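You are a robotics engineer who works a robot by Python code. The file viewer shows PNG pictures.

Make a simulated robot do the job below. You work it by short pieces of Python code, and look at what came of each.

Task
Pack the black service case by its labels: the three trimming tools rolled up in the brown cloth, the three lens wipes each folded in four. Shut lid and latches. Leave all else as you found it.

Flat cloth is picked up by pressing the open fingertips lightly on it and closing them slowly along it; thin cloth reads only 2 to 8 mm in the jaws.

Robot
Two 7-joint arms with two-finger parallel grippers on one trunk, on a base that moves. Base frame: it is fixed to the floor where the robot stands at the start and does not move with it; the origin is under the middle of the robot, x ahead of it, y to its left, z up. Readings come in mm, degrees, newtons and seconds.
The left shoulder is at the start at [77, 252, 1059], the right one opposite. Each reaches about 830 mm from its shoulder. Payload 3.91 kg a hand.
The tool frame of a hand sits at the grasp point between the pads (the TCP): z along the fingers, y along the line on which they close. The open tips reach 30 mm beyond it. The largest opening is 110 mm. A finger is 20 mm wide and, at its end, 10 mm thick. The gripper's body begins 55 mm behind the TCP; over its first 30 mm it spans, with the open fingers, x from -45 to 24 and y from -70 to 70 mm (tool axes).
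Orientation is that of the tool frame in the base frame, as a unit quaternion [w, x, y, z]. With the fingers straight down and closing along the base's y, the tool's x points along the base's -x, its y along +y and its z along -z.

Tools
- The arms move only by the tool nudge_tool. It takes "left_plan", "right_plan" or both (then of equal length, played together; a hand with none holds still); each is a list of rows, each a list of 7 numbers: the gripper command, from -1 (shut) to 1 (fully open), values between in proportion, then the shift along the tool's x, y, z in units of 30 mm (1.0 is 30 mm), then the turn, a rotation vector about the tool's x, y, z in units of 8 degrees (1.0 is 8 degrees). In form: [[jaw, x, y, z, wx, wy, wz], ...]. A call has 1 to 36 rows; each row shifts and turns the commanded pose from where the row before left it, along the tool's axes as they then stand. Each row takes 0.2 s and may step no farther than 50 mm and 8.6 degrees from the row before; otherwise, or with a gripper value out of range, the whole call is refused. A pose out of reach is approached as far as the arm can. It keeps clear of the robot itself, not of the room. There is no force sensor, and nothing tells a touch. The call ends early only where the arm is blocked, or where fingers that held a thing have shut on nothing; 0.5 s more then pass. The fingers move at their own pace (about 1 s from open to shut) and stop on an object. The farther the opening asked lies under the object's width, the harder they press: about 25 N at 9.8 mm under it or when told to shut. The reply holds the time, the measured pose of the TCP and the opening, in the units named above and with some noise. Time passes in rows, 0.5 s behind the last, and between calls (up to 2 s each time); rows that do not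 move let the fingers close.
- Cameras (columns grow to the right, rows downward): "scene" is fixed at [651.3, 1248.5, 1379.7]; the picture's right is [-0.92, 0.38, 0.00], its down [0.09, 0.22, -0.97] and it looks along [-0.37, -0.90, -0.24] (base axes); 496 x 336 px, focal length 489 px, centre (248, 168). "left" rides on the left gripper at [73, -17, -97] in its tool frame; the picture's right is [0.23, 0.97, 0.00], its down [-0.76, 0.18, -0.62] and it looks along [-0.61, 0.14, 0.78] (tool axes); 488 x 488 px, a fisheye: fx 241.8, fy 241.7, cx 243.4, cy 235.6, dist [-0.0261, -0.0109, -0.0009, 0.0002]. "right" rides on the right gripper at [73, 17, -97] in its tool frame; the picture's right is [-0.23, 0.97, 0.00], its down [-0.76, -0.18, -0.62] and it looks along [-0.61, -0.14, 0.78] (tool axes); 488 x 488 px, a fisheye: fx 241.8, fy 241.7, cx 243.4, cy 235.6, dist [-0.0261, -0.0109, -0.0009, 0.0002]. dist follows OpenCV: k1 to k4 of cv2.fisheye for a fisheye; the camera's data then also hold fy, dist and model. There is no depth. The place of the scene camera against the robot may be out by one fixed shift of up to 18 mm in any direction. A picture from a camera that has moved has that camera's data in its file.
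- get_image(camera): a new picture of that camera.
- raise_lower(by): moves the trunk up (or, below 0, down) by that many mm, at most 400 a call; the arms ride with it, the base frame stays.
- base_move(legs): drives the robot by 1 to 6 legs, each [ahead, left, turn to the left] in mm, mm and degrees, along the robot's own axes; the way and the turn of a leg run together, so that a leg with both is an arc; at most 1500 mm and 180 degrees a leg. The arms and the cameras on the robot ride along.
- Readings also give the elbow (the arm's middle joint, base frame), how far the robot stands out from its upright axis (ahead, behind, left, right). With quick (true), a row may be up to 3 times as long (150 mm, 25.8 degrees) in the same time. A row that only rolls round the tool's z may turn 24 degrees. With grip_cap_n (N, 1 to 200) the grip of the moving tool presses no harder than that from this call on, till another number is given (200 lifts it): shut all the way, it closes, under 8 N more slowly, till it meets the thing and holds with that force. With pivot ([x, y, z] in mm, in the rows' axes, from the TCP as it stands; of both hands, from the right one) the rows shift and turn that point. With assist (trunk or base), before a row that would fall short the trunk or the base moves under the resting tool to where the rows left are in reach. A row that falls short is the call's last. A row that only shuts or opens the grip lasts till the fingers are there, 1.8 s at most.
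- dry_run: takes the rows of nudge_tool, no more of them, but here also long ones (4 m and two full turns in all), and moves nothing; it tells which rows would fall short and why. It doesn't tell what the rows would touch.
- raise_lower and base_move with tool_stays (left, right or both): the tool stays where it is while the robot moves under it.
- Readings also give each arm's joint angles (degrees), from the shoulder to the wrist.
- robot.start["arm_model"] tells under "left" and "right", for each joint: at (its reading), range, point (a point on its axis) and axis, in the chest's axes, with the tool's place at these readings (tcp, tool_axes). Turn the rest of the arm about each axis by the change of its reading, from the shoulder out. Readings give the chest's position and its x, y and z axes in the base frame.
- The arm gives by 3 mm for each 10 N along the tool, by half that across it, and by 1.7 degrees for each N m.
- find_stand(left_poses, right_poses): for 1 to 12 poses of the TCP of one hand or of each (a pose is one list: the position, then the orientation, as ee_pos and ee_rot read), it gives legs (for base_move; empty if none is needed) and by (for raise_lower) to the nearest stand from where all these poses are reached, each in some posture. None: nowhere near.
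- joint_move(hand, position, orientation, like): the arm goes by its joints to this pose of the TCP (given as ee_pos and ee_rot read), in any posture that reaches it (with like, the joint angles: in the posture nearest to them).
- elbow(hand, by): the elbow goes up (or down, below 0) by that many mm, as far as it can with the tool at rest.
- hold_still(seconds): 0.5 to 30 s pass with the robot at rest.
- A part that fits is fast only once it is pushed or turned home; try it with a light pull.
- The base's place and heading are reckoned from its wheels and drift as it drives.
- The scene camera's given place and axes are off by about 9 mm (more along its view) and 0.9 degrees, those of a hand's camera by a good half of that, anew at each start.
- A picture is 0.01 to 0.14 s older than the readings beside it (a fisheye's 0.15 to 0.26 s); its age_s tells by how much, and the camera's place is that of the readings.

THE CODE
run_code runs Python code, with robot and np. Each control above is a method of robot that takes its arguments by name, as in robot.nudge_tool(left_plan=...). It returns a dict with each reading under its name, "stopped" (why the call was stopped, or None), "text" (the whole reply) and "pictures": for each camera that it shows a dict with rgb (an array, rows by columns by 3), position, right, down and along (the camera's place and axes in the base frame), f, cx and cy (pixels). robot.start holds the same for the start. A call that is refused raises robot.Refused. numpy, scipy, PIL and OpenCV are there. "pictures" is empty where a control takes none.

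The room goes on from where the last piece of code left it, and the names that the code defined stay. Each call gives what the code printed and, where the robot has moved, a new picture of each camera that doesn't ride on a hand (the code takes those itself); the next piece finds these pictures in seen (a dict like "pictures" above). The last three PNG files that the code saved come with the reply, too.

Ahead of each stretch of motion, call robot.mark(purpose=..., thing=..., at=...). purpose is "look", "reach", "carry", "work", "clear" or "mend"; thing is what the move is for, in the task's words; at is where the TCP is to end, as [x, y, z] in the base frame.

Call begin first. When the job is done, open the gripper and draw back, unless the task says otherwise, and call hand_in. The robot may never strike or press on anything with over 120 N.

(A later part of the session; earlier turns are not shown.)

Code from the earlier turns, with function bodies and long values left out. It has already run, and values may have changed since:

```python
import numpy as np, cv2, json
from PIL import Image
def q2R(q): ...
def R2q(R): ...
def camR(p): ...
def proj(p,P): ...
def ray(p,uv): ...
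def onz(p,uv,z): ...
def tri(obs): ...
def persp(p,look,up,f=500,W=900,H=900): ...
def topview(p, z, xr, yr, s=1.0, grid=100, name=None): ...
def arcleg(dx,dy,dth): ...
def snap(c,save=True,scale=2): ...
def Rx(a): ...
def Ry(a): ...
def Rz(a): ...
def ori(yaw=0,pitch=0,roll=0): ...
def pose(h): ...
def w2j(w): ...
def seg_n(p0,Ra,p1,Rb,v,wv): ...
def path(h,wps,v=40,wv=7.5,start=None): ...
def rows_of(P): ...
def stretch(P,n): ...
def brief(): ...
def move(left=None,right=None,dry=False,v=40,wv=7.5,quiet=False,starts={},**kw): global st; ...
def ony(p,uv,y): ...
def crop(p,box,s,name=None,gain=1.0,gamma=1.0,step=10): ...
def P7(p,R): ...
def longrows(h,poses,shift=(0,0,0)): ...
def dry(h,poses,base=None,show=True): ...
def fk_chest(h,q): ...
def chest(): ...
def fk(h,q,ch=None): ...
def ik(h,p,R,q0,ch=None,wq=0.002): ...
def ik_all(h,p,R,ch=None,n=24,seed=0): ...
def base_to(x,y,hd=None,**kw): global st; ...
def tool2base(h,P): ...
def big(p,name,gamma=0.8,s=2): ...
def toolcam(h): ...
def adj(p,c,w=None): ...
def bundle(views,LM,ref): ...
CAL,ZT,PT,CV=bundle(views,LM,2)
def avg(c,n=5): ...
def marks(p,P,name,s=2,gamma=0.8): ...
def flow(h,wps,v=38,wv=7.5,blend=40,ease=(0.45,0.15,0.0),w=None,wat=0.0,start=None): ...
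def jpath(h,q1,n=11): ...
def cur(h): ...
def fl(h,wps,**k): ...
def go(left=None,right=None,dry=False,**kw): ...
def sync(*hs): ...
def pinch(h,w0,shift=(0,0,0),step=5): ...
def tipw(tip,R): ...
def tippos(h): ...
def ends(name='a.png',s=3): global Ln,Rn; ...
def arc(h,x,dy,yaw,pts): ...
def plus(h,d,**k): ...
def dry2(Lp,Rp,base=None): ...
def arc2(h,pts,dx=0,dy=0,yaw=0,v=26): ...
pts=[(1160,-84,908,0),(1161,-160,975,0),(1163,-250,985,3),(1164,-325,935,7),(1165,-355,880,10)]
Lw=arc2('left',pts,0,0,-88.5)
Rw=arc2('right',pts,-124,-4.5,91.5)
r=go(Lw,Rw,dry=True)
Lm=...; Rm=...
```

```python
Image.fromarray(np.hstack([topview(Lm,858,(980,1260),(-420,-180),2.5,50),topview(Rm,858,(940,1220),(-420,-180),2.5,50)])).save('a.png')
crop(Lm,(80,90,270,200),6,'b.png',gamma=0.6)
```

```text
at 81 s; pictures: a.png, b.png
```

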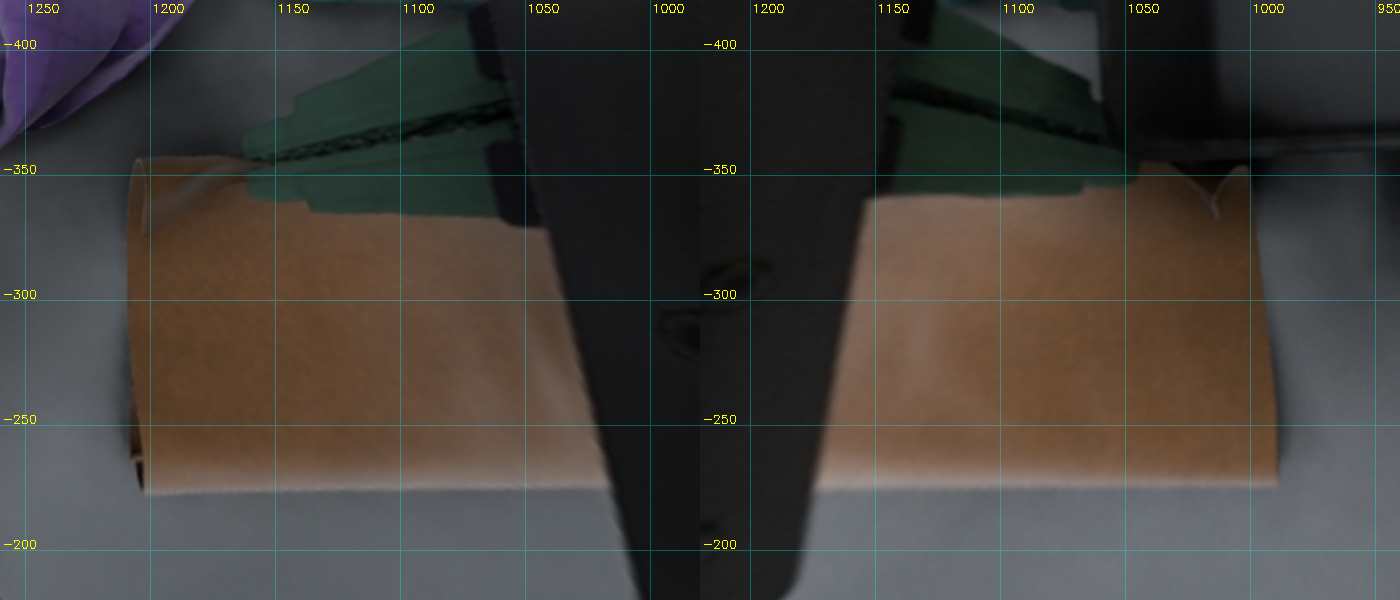

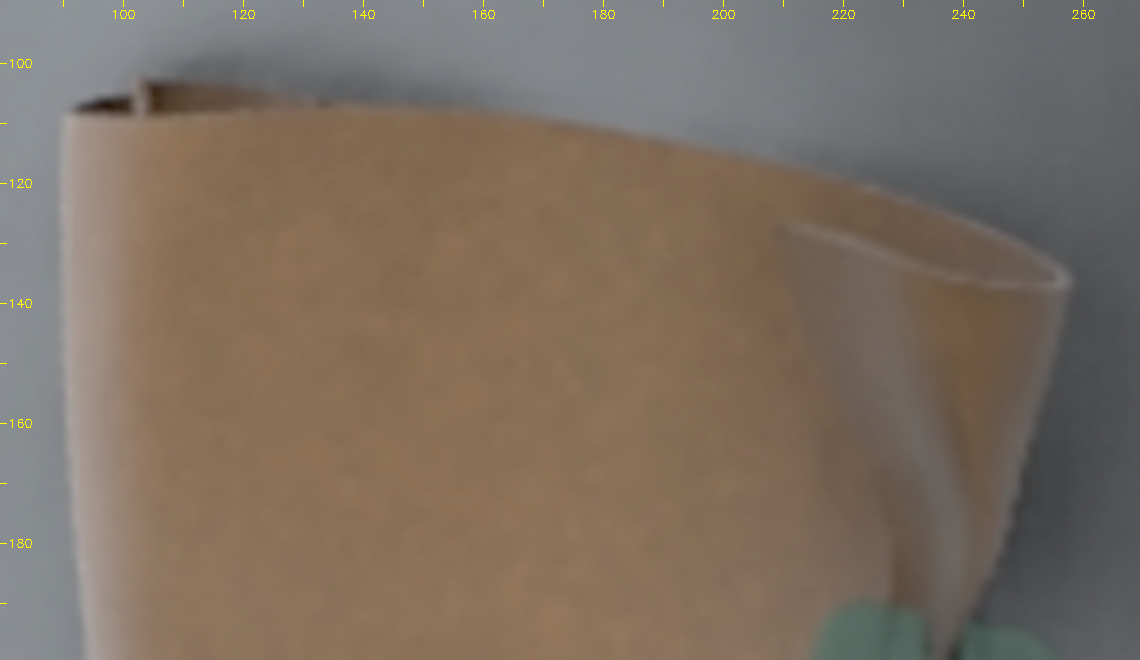

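```python
pts=[(1166,-365,866,10)]
go(arc2('left',pts,0,0,-88.5,v=12),arc2('right',pts,-123,-4.5,91.5,v=12),quiet=True)
robot.mark(purpose='clear',thing='brown cloth',at=[1120,-252,935])
go([plus('left',(0,-2,1),w=16,n=2)],[plus('right',(0,-2,1),w=16,n=2)],quiet=True)
pl,Rl=cur('left'); pr,Rr=cur('right')
Lw=fl('left',[(pl+[0,-4,45],Rx(5)@ori(-88.5)),([1120,-252,945],ori(-88.5)),([1120,-252,925],None)],w=76,wat=0.4,v=28,blend=20)
Rw=fl('right',[(pr+[0,-4,50],Rx(5)@ori(91.5)),([1010,-270,950],ori(91.5,10)),([935,-215,915],ori(91.5,25))],w=80,wat=0.5,v=28,blend=25)
r=go(Lw,Rw,dry=True)
if 'every row' in r['text']:
    go(Lw,Rw); Lo=avg('left'); Ro=avg('right'); big(Lo,'left.png'); big(Ro,'right.png')
    topview(Lo,858,(960,1260),(-420,-180),3,50,'a.png')
```

```text
left 4 rows; err [ 0.3  0.3 -0.2] ang 0.4
right 4 rows; err [ 1.8  0.4 -0. ] ang 0.1
left 2 rows; err [ 0.8  0.1 -0.2] ang 0.2
right 2 rows; err [ 0.6 -0.1 -0.6] ang 0.1
12 rows; every row is in reach
left 12 rows; err [ 0.4 -0.4  0.1] ang 0.3
right 12 rows; err [ 1.1 -0.3 -0.5] ang 0.1
left [1120.4 -252.4  925.1] z [-0.0, -0.0, -1.0] y [0.02, -1.0, -0.0] w 76.5 J [130.0, 14.8, -90.5, 91.6, 97.5, -91.1, -11.4] elb [1414.0, -155.9, 1104.1]
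right [ 936.1 -215.3  914.5] z [0.42, 0.01, -0.91] y [-0.02, 1.0, 0.0] w 79.8 J [121.9, 54.1, -84.7, 115.5, 104.9, -73.1, -31.8] elb [601.9, -42.9, 1061.0]
t 86.1 stopped None chest [1108.1, 189.7, 1070.9] {"left joints allow a turn about the tool's z of": [160.0, -210.0], "right joints allow a turn about the tool's z of": [210.0, -140.0]}
at 86 s; pictures: scene, left.png, right.png, a.png
```

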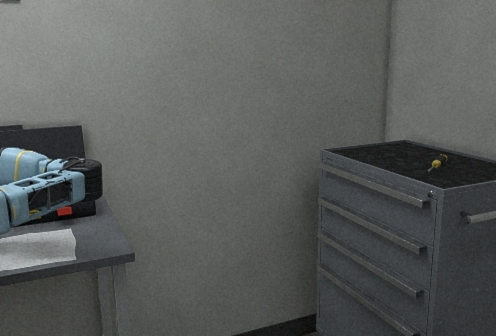

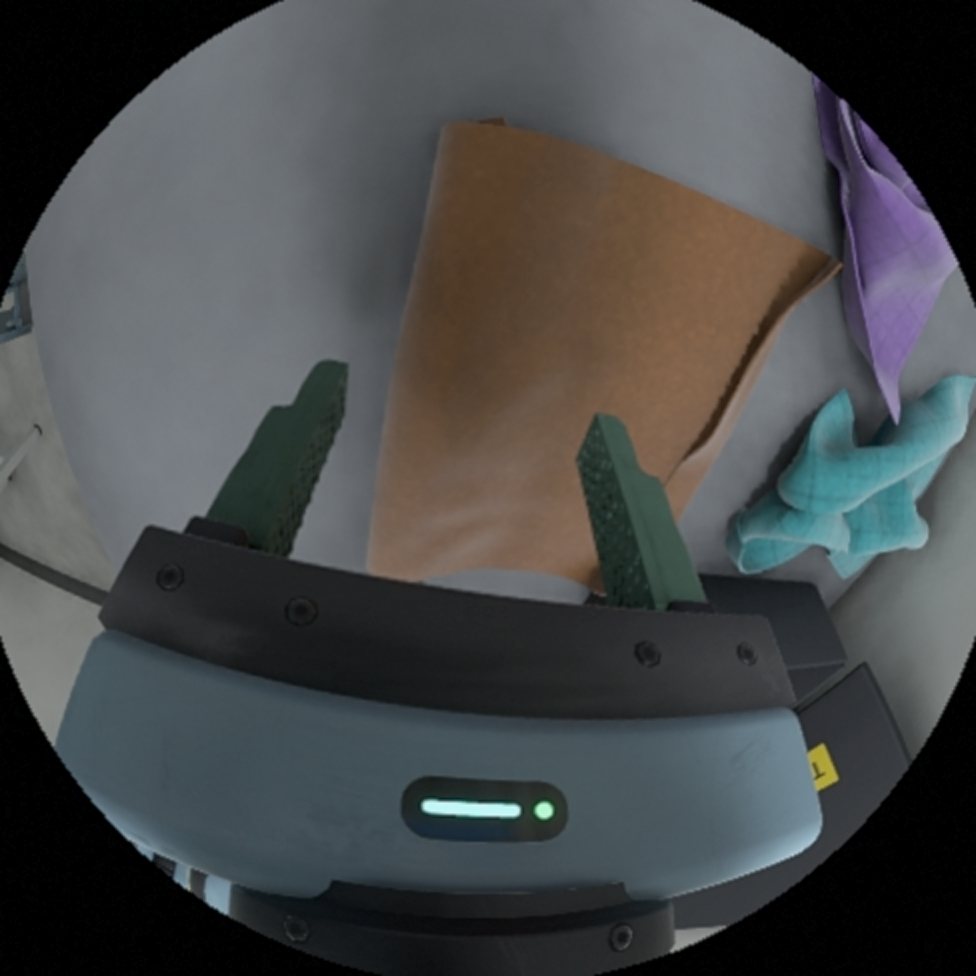

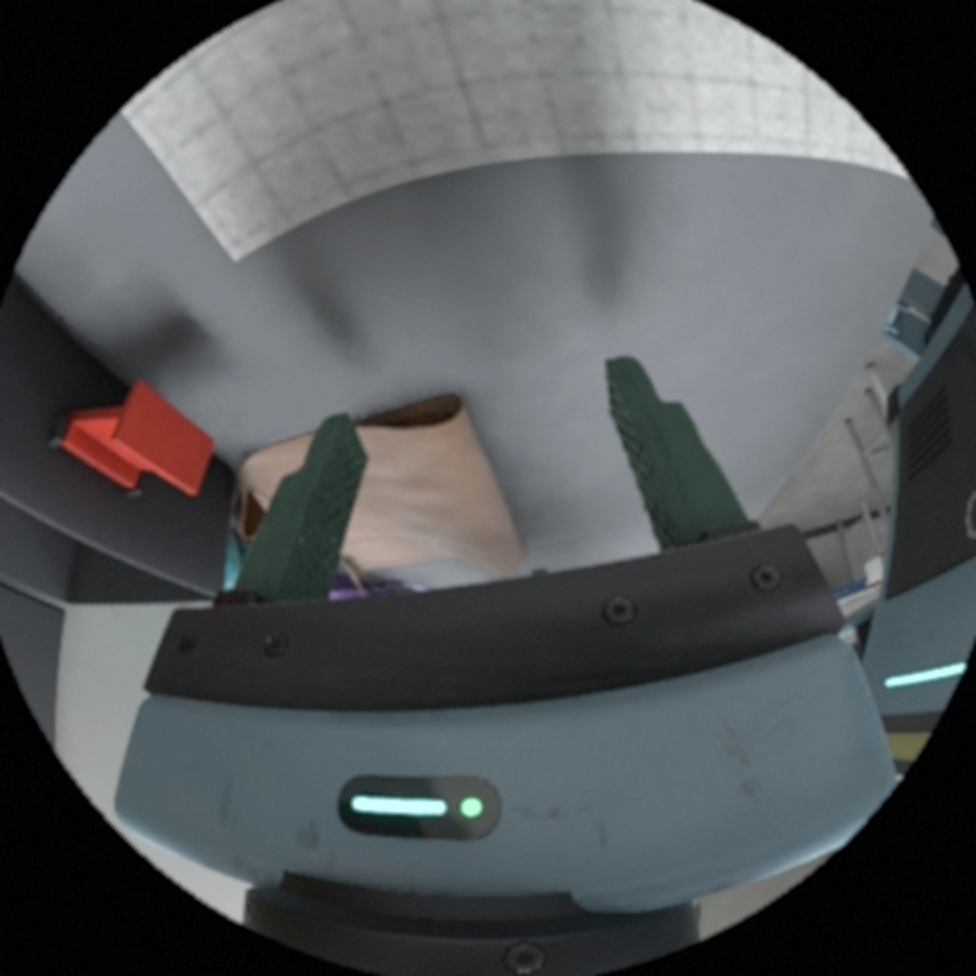

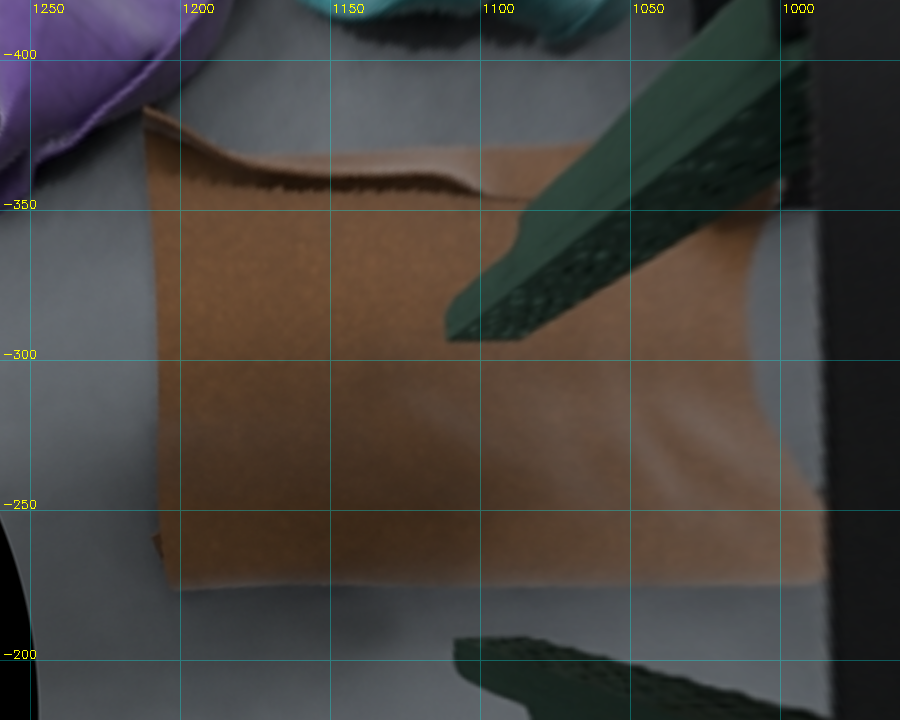

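```python
robot.mark(purpose='reach',thing='tool roll',at=[1110,-252,882])
go(fl('left',[([1110,-252,882],ori(-89))],v=18),quiet=True)
go([dict(w=0,n=1)],grip_cap_n=10)
Lp=avg('left'); Rp=avg('right'); big(Lp,'left.png'); crop(Rp,(110,160,330,300),5,'b.png',gamma=0.7)
```

```text
left 5 rows; err [ 0.4  0.2 -0.1] ang 0.4
left 1 rows; err [ 0.5 -0.3  0.4] ang 0.3
left [1110.5 -252.3  882.4] z [-0.0, 0.0, -1.0] y [0.01, -1.0, -0.0] w 25.4 J [125.9, 13.3, -92.4, 91.0, 93.6, -88.2, -11.2] elb [1405.2, -158.9, 1080.0]
right [ 936.1 -215.4  914.5] z [0.42, 0.01, -0.91] y [-0.03, 1.0, 0.0] w 79.8 J [121.9, 54.0, -84.7, 115.4, 104.9, -73.2, -31.8] elb [603.0, -43.0, 1060.8]
t 90.5 stopped None chest [1108.2, 189.9, 1071.0] {"left joints allow a turn about the tool's z of": [160.0, -180.0]}
at 91 s; pictures: scene, left.png, b.png
```

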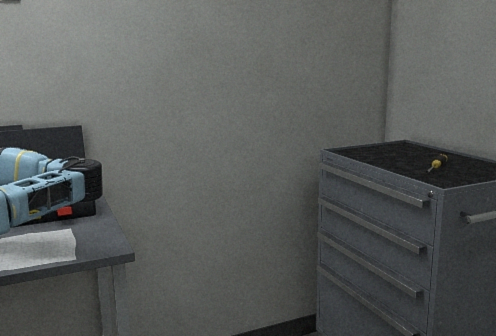

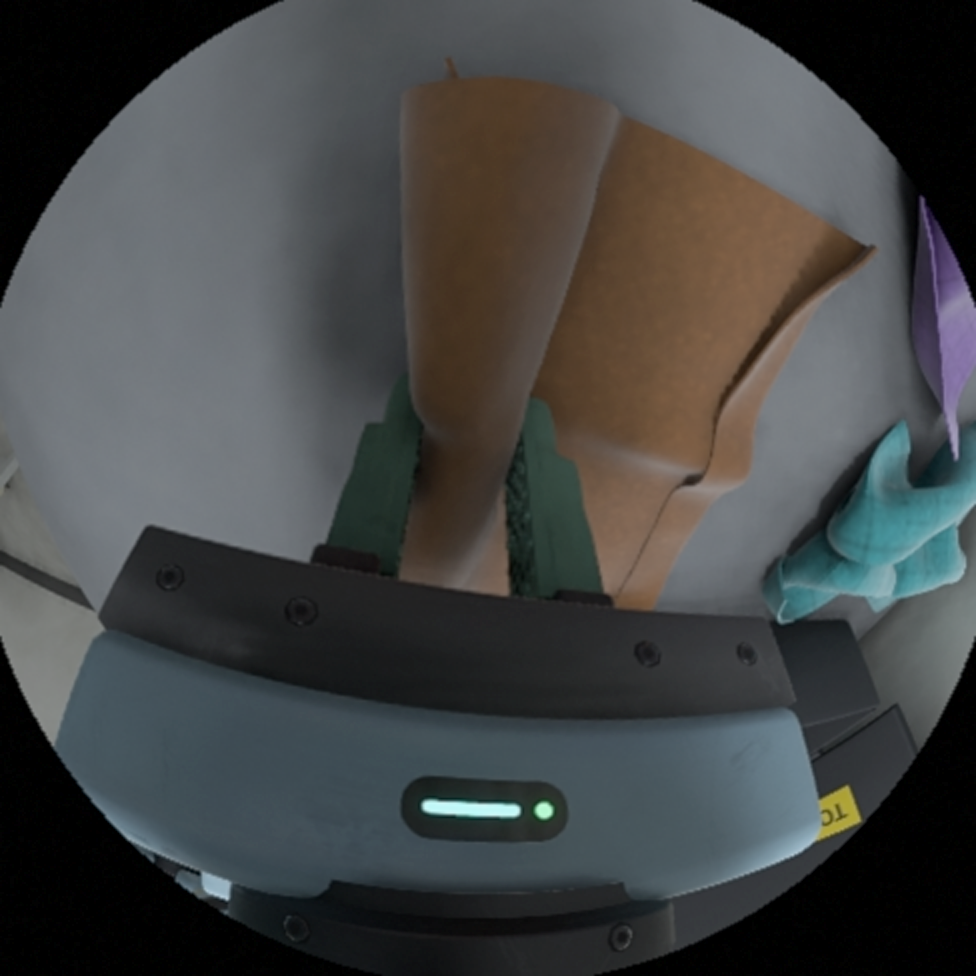

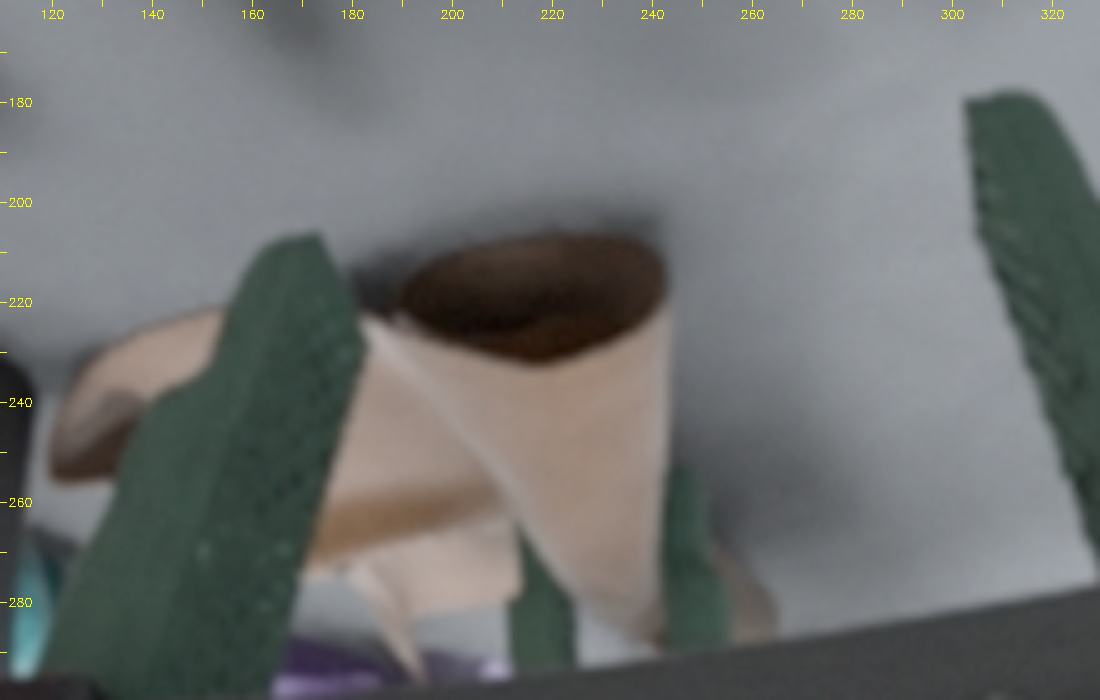

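```python
tc=adj(toolcam('left'),CAL['left'])
for uv in [(75,263),(382,308),(50,311),(397,352),(28,373),(410,415)]:
    d=ray(tc,uv); o=tc['position']; print(uv,o+d*(24-o[0])/d[0])
robot.mark(purpose='work',thing='tool roll, roll the tail under',at=[1112,-228,885])
Lw=fl('left',[tipw([1111,-225,895],ori(-89)),tipw([1113,-150,962],Rx(-8)@ori(-89))],v=22,blend=25)
r=go(Lw,dry=True)
L2w=[tipw([1113,-190,925],Rx(-30)@ori(-89)),tipw([1113,-235,888],Rx(-52)@ori(-89)),tipw([1113,-258,874],Rx(-64)@ori(-89))]
r2=dry('left',[(Lw[-1]['p'],Lw[-1]['R'])]+L2w)
if 'every row' in r['text']:
    go(Lw); Lq=avg('left'); Rq=avg('right'); big(Lq,'left.png'); big(Rq,'right.png')
```

```text
(75, 263) [ 24.  -51.2 -55.6]
(382, 308) [ 24.   52.2 -54.8]
(50, 311) [ 24.  -51.1 -73.8]
(397, 352) [ 24.   52.  -73.5]
(28, 373) [ 24.  -50.7 -93.3]
(410, 415) [ 24.   51.  -97.3]
10 rows; every row is in reach
left None every row is in reach
STOPPED t: 92.0
left_ee_pos: [1112.3, -194.4, 951.5]
left_ee_rot: [0.027, 1.0, 0.008, -0.001]
left_width: 0.3
left_joint angles: [133.6, 15.7, -88.3, 104.3, 98.6, -91.8, 0.1]
left_elbow: [1419.0, -151.0, 1125.2]
right_ee_pos: [936.1, -215.5, 914.4]
right_ee_rot: [0.216, -0.012, 0.976, 0.003]
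right_width: 79.8
right_joint angles: [123.1, 54.1, -86.1, 115.4, 105.4, -72.5, -32.0]
right_elbow: [603.0, -43.0, 1065.0]
left joints allow a turn about the tool's z of: [170.0, -190.0]
trunk travel left (down, up): [-323.0, 192.0]
robot x, y, heading: [1111.0, 252.8, -90.4]
stands out: [520.0, 310.0, 370.0, 570.0]
chest position: [1108.2, 189.7, 1070.6]
chest axes: [[-0.0059, -0.8445, -0.5356], [1.0, -0.0069, -0.0001], [-0.0037, -0.5356, 0.8445]]
stopped in row 5 (left hand): the held thing left the tool; the commanded pose is now the measured one
left 10 rows; err [ -0.7 -48.6 -40.2] ang 4.9
left [1112.3 -194.4  951.5] z [-0.0, -0.05, -1.0] y [0.02, -1.0, 0.05] w 0.3 J [133.6, 15.7, -88.3, 104.3, 98.6, -91.8, 0.1] elb [1419.0, -151.0, 1125.2]
right [ 936.1 -215.5  914.4] z [0.42, 0.01, -0.91] y [-0.02, 1.0, 0.0] w 79.8 J [123.1, 54.1, -86.1, 115.4, 105.4, -72.5, -32.0] elb [603.0, -43.0, 1065.0]
t 92.0 stopped stopped in row 5 (left hand): the held thing left the tool; the commanded pose is now the measured one chest [1108.2, 189.7, 1070.6] {"left joints allow a turn about the tool's z of": [170.0, -190.0], 'stopped in row 5 (left hand)': 'the held thing left the tool; the commanded pose is now the measured one'}
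at 92 s; pictures: scene, left.png, right.png
```

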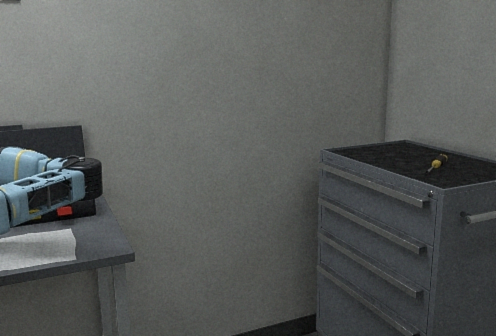

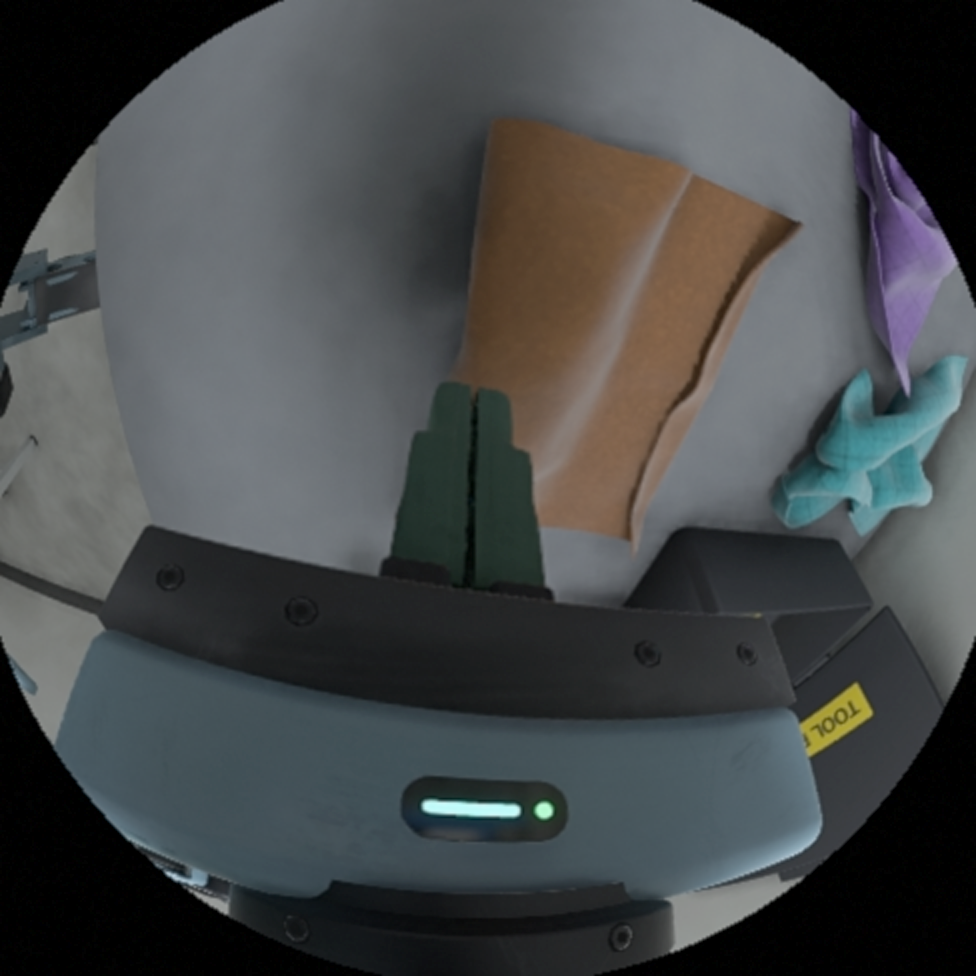

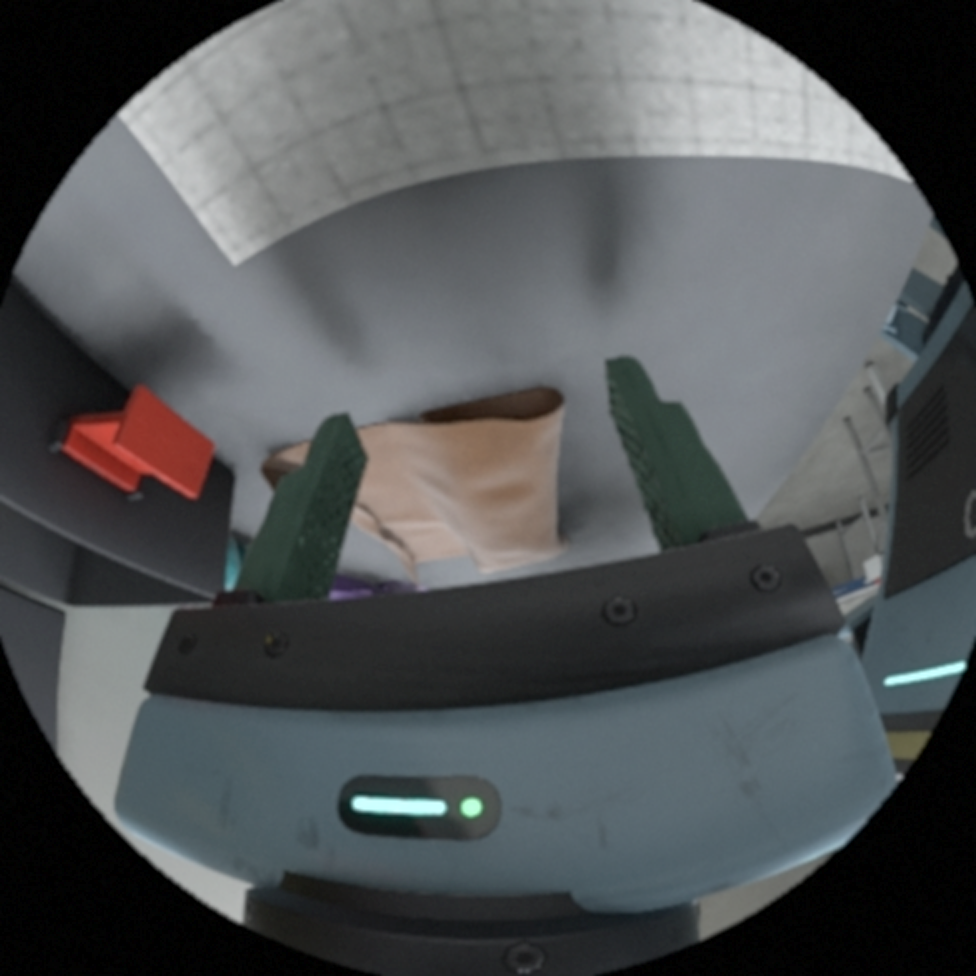

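```python
sync()
topview(Lq,856,(950,1260),(-400,-150),3.5,50,'a.png'); crop(Rq,(120,170,310,300),6,'b.png',gamma=0.7); crop(Lq,(200,45,420,290),4,'c.png',gamma=0.7)
print('near fold L',tri([(Lq,(246,60)),(Rq,(281,275))]),'hem corner L',tri([(Lq,(401,112)),(Rq,(208,290))]),'bundle far L',tri([(Lq,(346,87)),(Rq,(240,286))]))
print('near fold R',onz(Rq,(281.5,201),856),'inner far R',onz(Rq,(211,207),851),'tail end R',onz(Rq,(131,234),850))
```

```text
near fold L (array([1201.4, -189.8,  857.9]), [3.8, 3.8]) hem corner L (array([1210.8, -320.5,  865.5]), [2.5, 2.5]) bundle far L (array([1206.2, -262.9,  865.5]), [0.8, 0.8])
near fold R [ 998.3 -185.9  856. ] inner far R [ 996.1 -246.9  851. ] tail end R [1015.8 -343.8  850. ]
at 92 s; pictures: a.png, b.png, c.png
```

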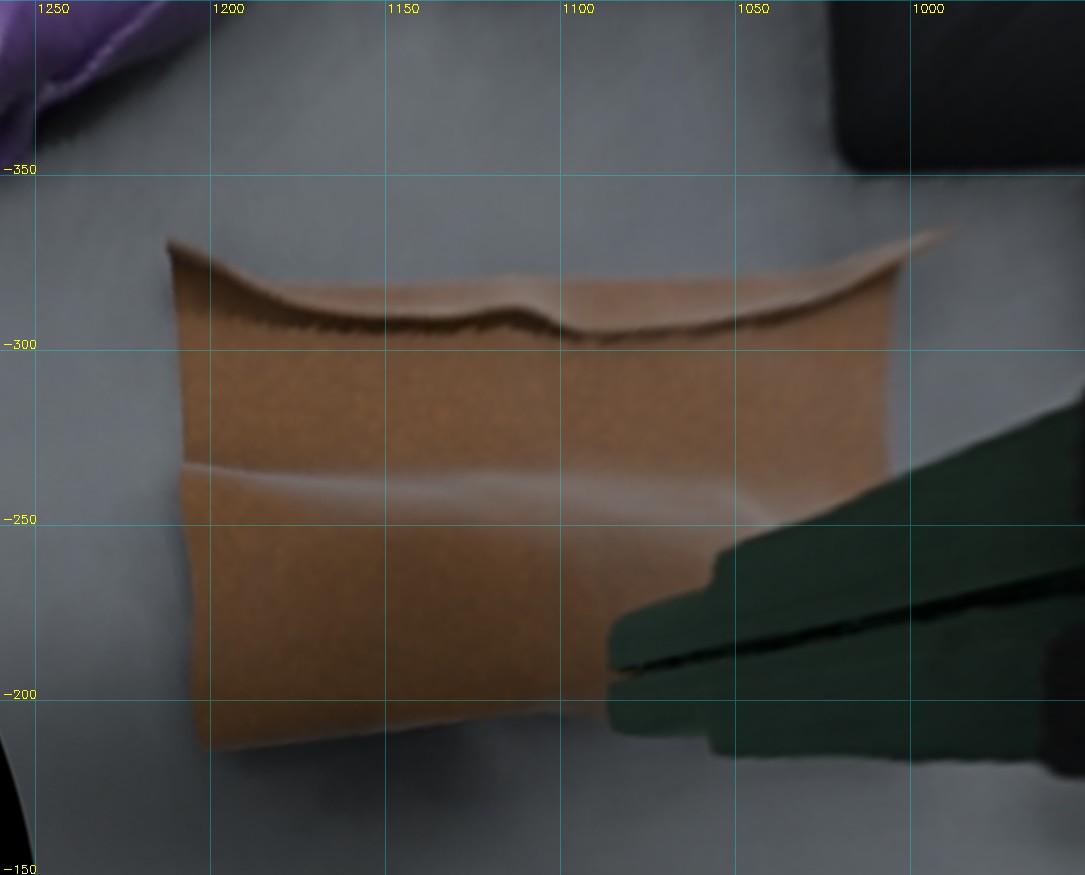

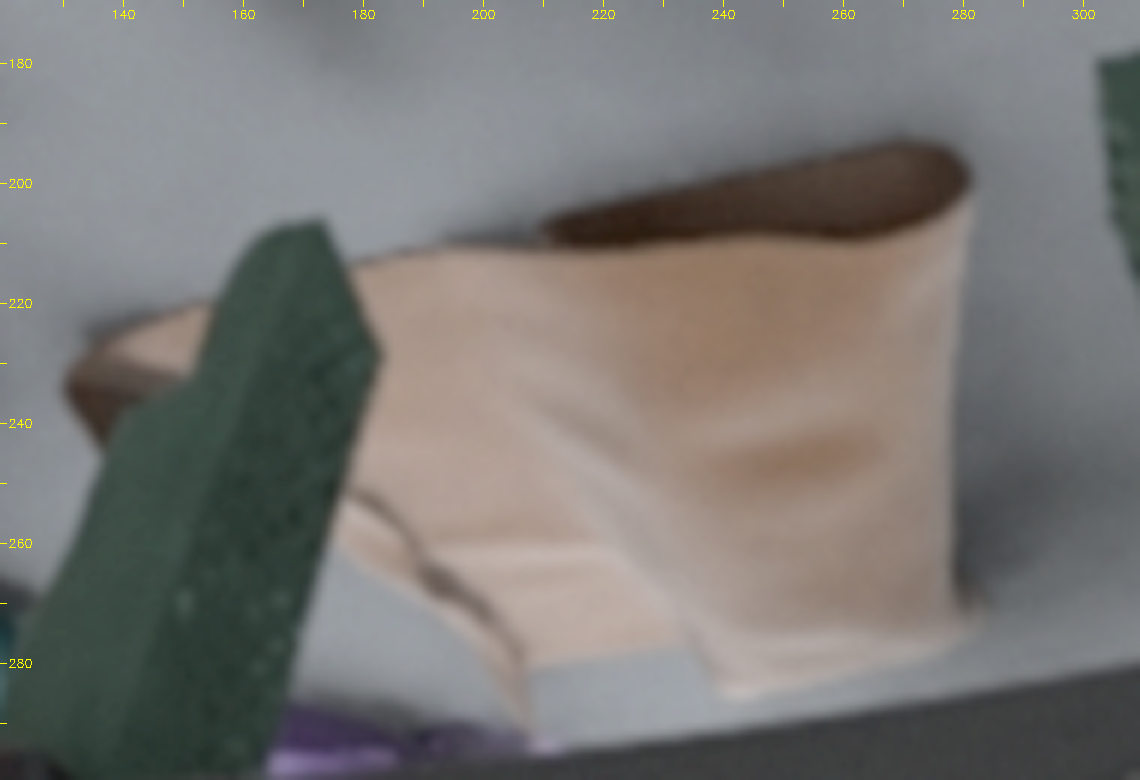

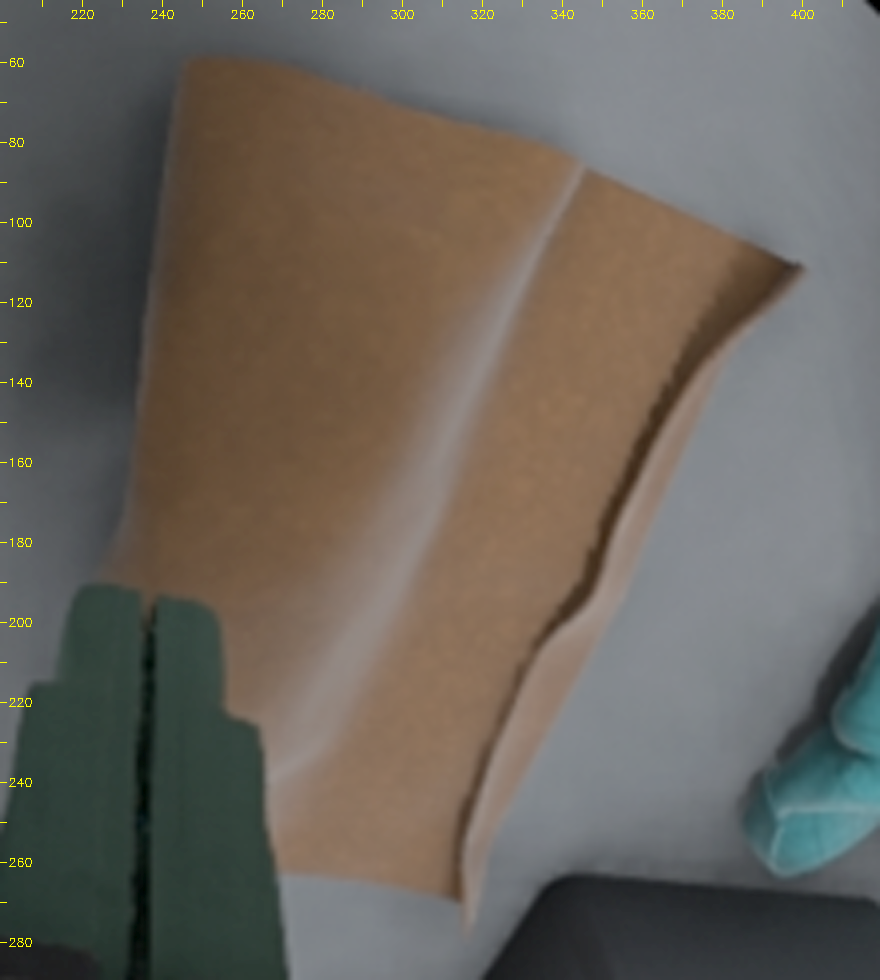

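```python
robot.mark(purpose='mend',thing='tool roll, draw the wrap snug',at=[1185,-261,877])
Lw=fl('left',[([1184,-219,925],ori(-88.5)),([1184,-219,877],None)],w=110,v=22,blend=20)
Rw=fl('right',[([1026,-222,925],ori(91.5)),([1026,-222,878],None)],w=110,v=22,blend=20)
r=go(Lw,Rw,dry=True)
if 'every row' in r['text']:
    go(Lw,Rw,grip_cap_n=200); Lr=avg('left'); Rr_=avg('right'); big(Lr,'left.png'); big(Rr_,'right.png')
```

```text
9 rows; every row is in reach
left 9 rows; err [0.3 0.4 1.5] ang 0.6
right 9 rows; err [0.3 0.4 1.3] ang 0.4
left [1184.3 -218.6  878.5] z [-0.0, -0.01, -1.0] y [0.02, -1.0, 0.01] w 109.8 J [126.5, 27.1, -93.1, 107.6, 92.7, -87.5, -8.0] elb [1483.2, -138.9, 1078.9]
right [1026.3 -221.6  879.3] z [0.0, -0.01, -1.0] y [-0.02, 1.0, -0.01] w 109.8 J [129.0, 26.7, -95.9, 106.7, 94.4, -85.3, -12.2] elb [731.0, -134.0, 1090.9]
t 94.4 stopped None chest [1108.1, 190.3, 1069.6] {"left joints allow a turn about the tool's z of": [160.0, -180.0], "right joints allow a turn about the tool's z of": [180.0, -160.0]}
at 94 s; pictures: scene, left.png, right.png
```

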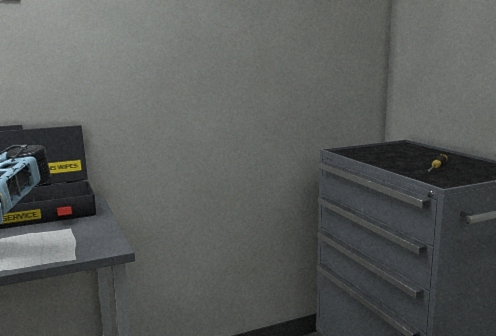

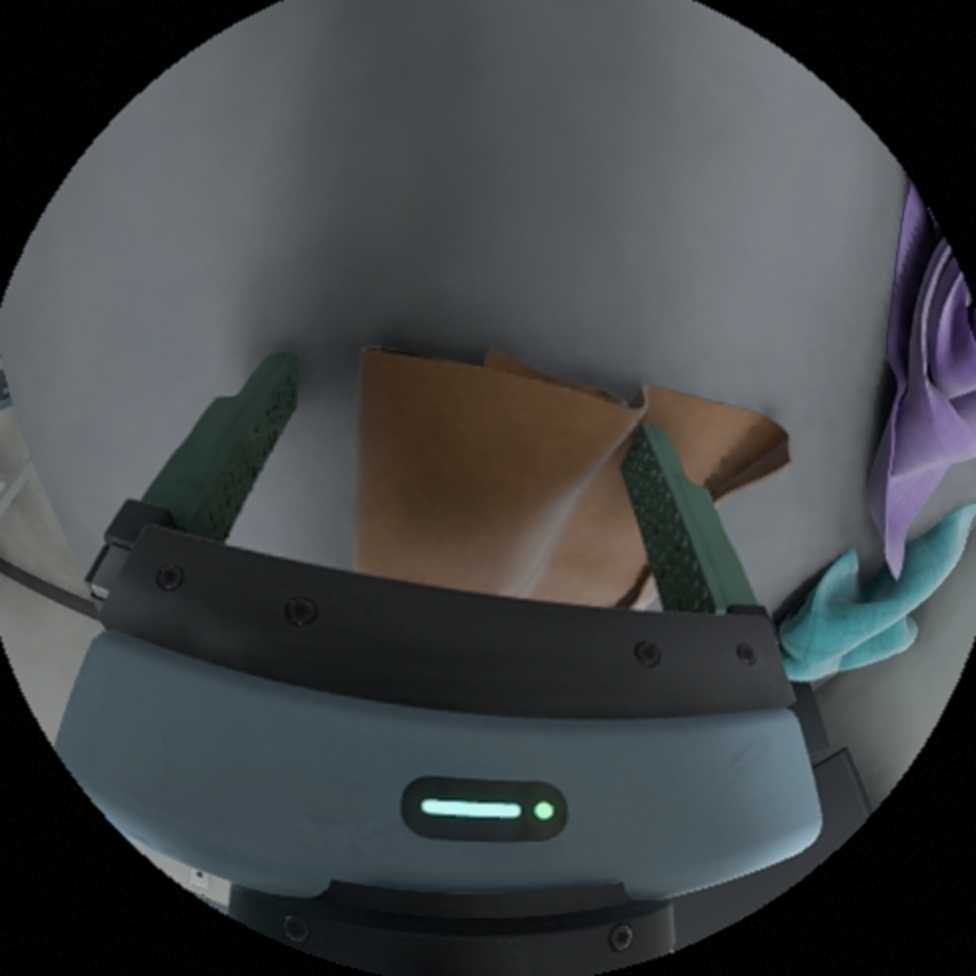

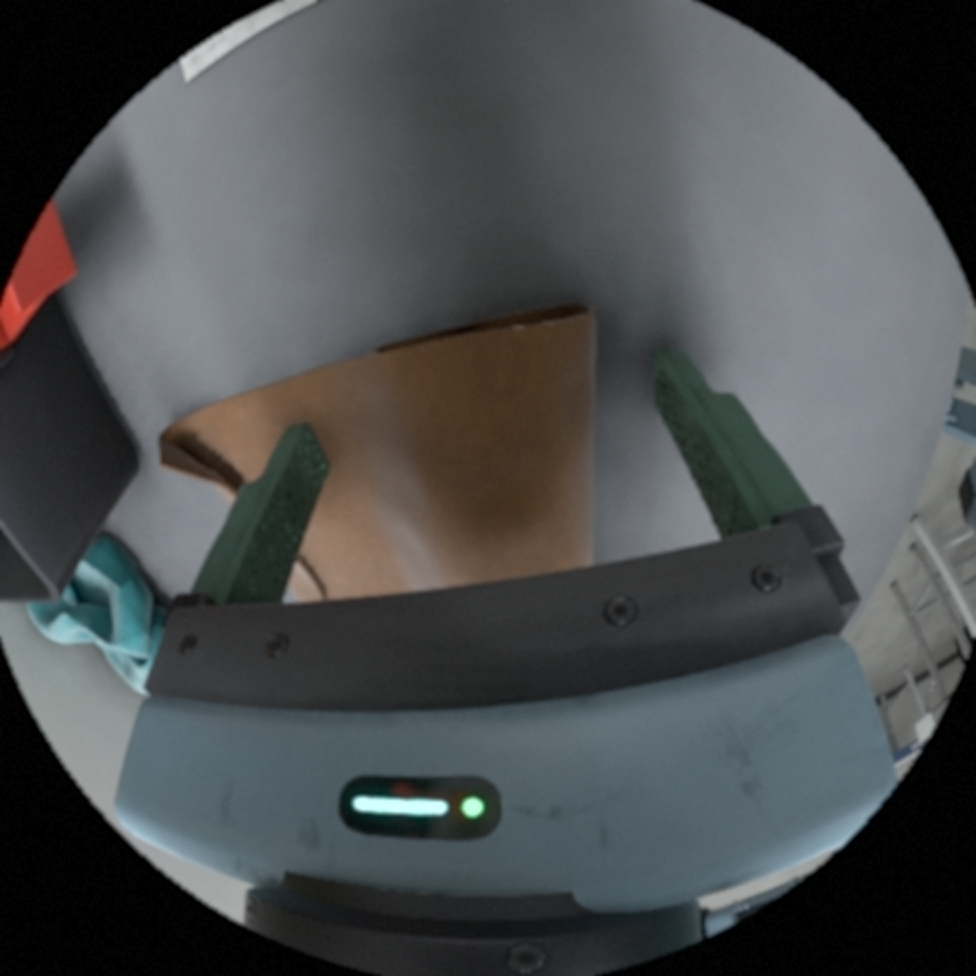

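```python
go(fl('left',[([1184,-262,876.5],None)],v=10),fl('right',[([1026,-263,877.5],None)],v=10))
Ls=avg('left'); Rs=avg('right'); big(Ls,'left.png'); big(Rs,'right.png')
Image.fromarray(np.hstack([topview(Ls,856,(1040,1260),(-400,-160),3,50),topview(Rs,856,(950,1170),(-400,-160),3,50)])).save('a.png')
```

```text
left 7 rows; err [0.  0.8 1.9] ang 0.6
right 7 rows; err [0.1 0.6 1.6] ang 0.4
left [1184.  -261.2  878.4] z [-0.0, -0.01, -1.0] y [0.02, -1.0, 0.01] w 109.4 J [125.7, 24.8, -92.6, 98.0, 92.3, -88.1, -15.3] elb [1470.0, -144.0, 1075.1]
right [1026.1 -262.4  879.1] z [0.0, -0.01, -1.0] y [-0.02, 1.0, -0.01] w 109.6 J [127.9, 24.5, -95.3, 97.3, 94.2, -86.2, -19.2] elb [742.9, -139.0, 1086.0]
t 96.1 stopped None chest [1108.1, 190.3, 1069.5] {"left joints allow a turn about the tool's z of": [150.0, -190.0], "right joints allow a turn about the tool's z of": [190.0, -150.0]}
at 96 s; pictures: scene, left.png, right.png, a.png
```

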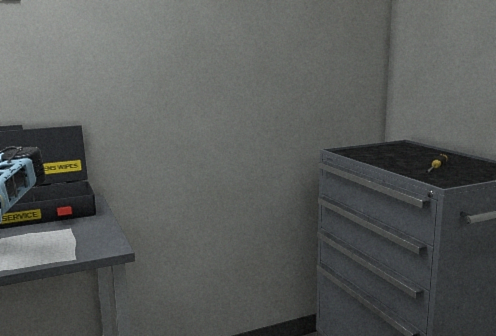

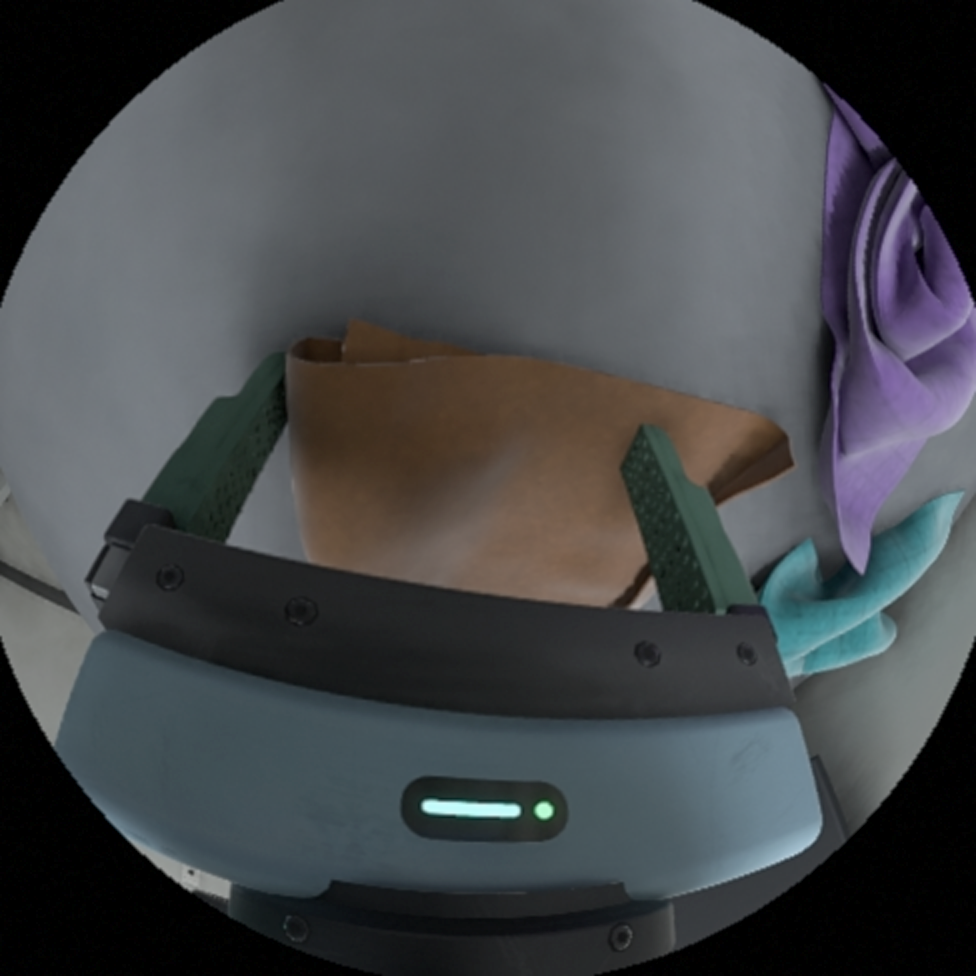

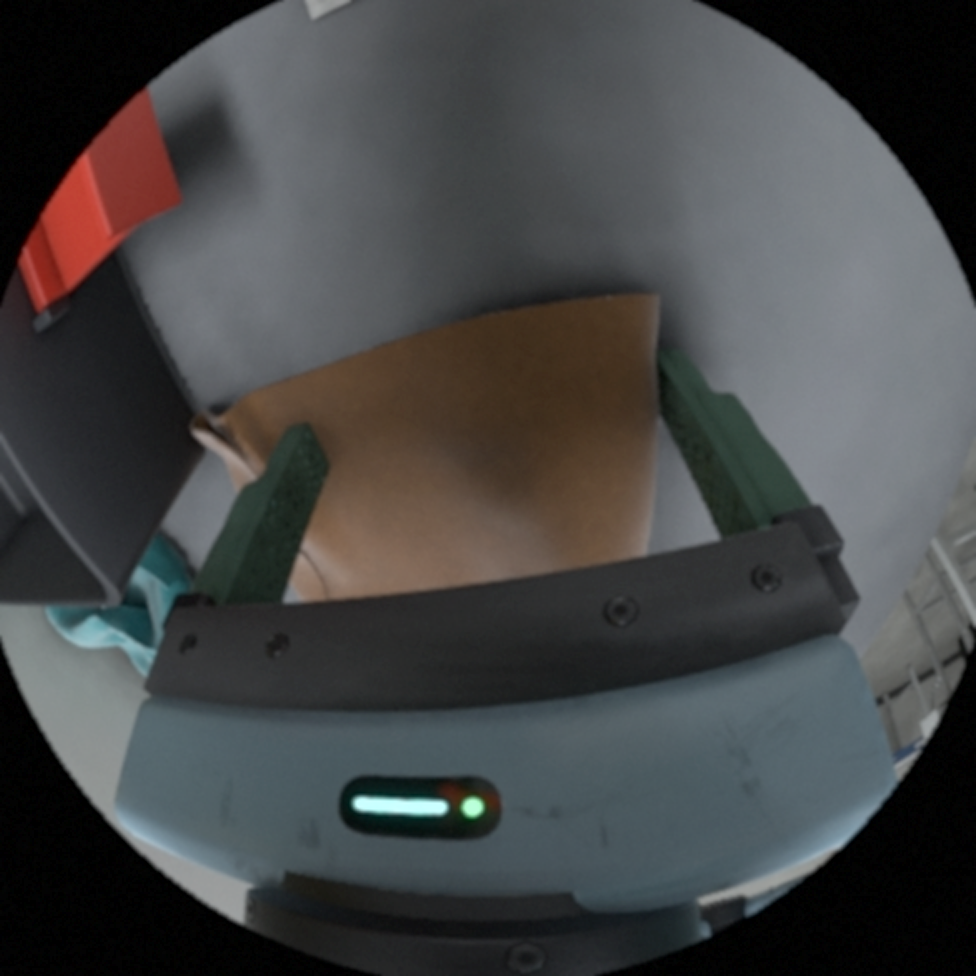

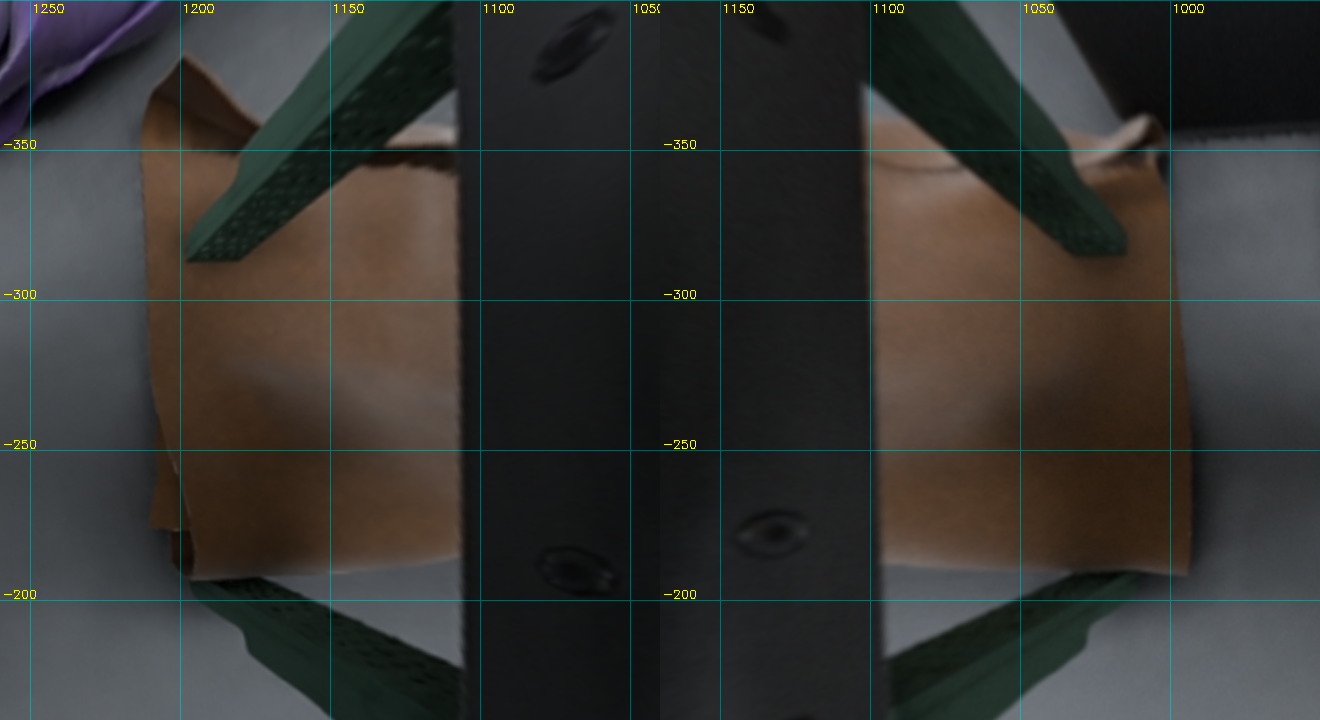

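```python
robot.mark(purpose='reach',thing='tool roll, both ends',at=[1186,-238,877])
Lw=fl('left',[([1184,-261,903],None),([1186,-237,903],None),([1186,-237,877.5],None)],w=68,wat=0.25,v=13,blend=10)
Rw=fl('right',[([1026,-262,903],None),([1019,-239,903],None),([1019,-239,878.5],None)],w=68,wat=0.25,v=13,blend=10)
go(Lw,Rw)
Lt=avg('left'); Rt=avg('right')
Image.fromarray(np.hstack([crop(Lt,(120,130,420,310),2.5,gamma=0.6),crop(Rt,(80,130,380,310),2.5,gamma=0.6)])).save('b.png')
go(pinch('left',68,step=8),pinch('right',68,step=8))
Lu=avg('left'); Ru=avg('right')
Image.fromarray(np.hstack([crop(Lu,(120,130,420,310),2.5,gamma=0.6),crop(Ru,(80,130,380,310),2.5,gamma=0.6)])).save('a.png')
```

```text
left 8 rows; err [0.2 0.5 1.4] ang 0.4
right 8 rows; err [0.2 0.1 1.4] ang 0.3
left [1186.2 -236.5  878.9] z [0.0, -0.01, -1.0] y [0.03, -1.0, 0.01] w 67.7 J [124.6, 26.5, -92.2, 103.7, 91.6, -88.3, -10.8] elb [1480.0, -140.1, 1075.9]
right [1019.2 -238.9  879.9] z [0.0, -0.0, -1.0] y [-0.02, 1.0, -0.0] w 67.7 J [127.2, 27.0, -95.4, 103.2, 93.7, -85.9, -15.9] elb [729.9, -132.9, 1089.0]
t 98.2 stopped None chest [1108.1, 190.8, 1074.8] {"left joints allow a turn about the tool's z of": [160.0, -180.0], "right joints allow a turn about the tool's z of": [190.0, -150.0]}
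left 11 rows; err [-0.1  0.   1.7] ang 0.3
right 11 rows; err [0.6 0.8 1.2] ang 0.4
left [1185.9 -237.   879.2] z [-0.0, -0.0, -1.0] y [0.03, -1.0, 0.0] w 4.6 J [124.5, 26.4, -92.1, 103.4, 91.7, -88.4, -11.0] elb [1479.0, -140.1, 1076.0]
right [1019.6 -238.2  879.7] z [0.01, 0.0, -1.0] y [-0.03, 1.0, 0.0] w 5.4 J [127.1, 27.0, -95.2, 103.2, 93.9, -86.0, -16.1] elb [729.0, -133.2, 1088.1]
t 112.6 stopped None chest [1108.2, 190.7, 1074.7] {"left joints allow a turn about the tool's z of": [160.0, -180.0], "right joints allow a turn about the tool's z of": [190.0, -150.0]}
at 113 s; pictures: scene, b.png, a.png
```

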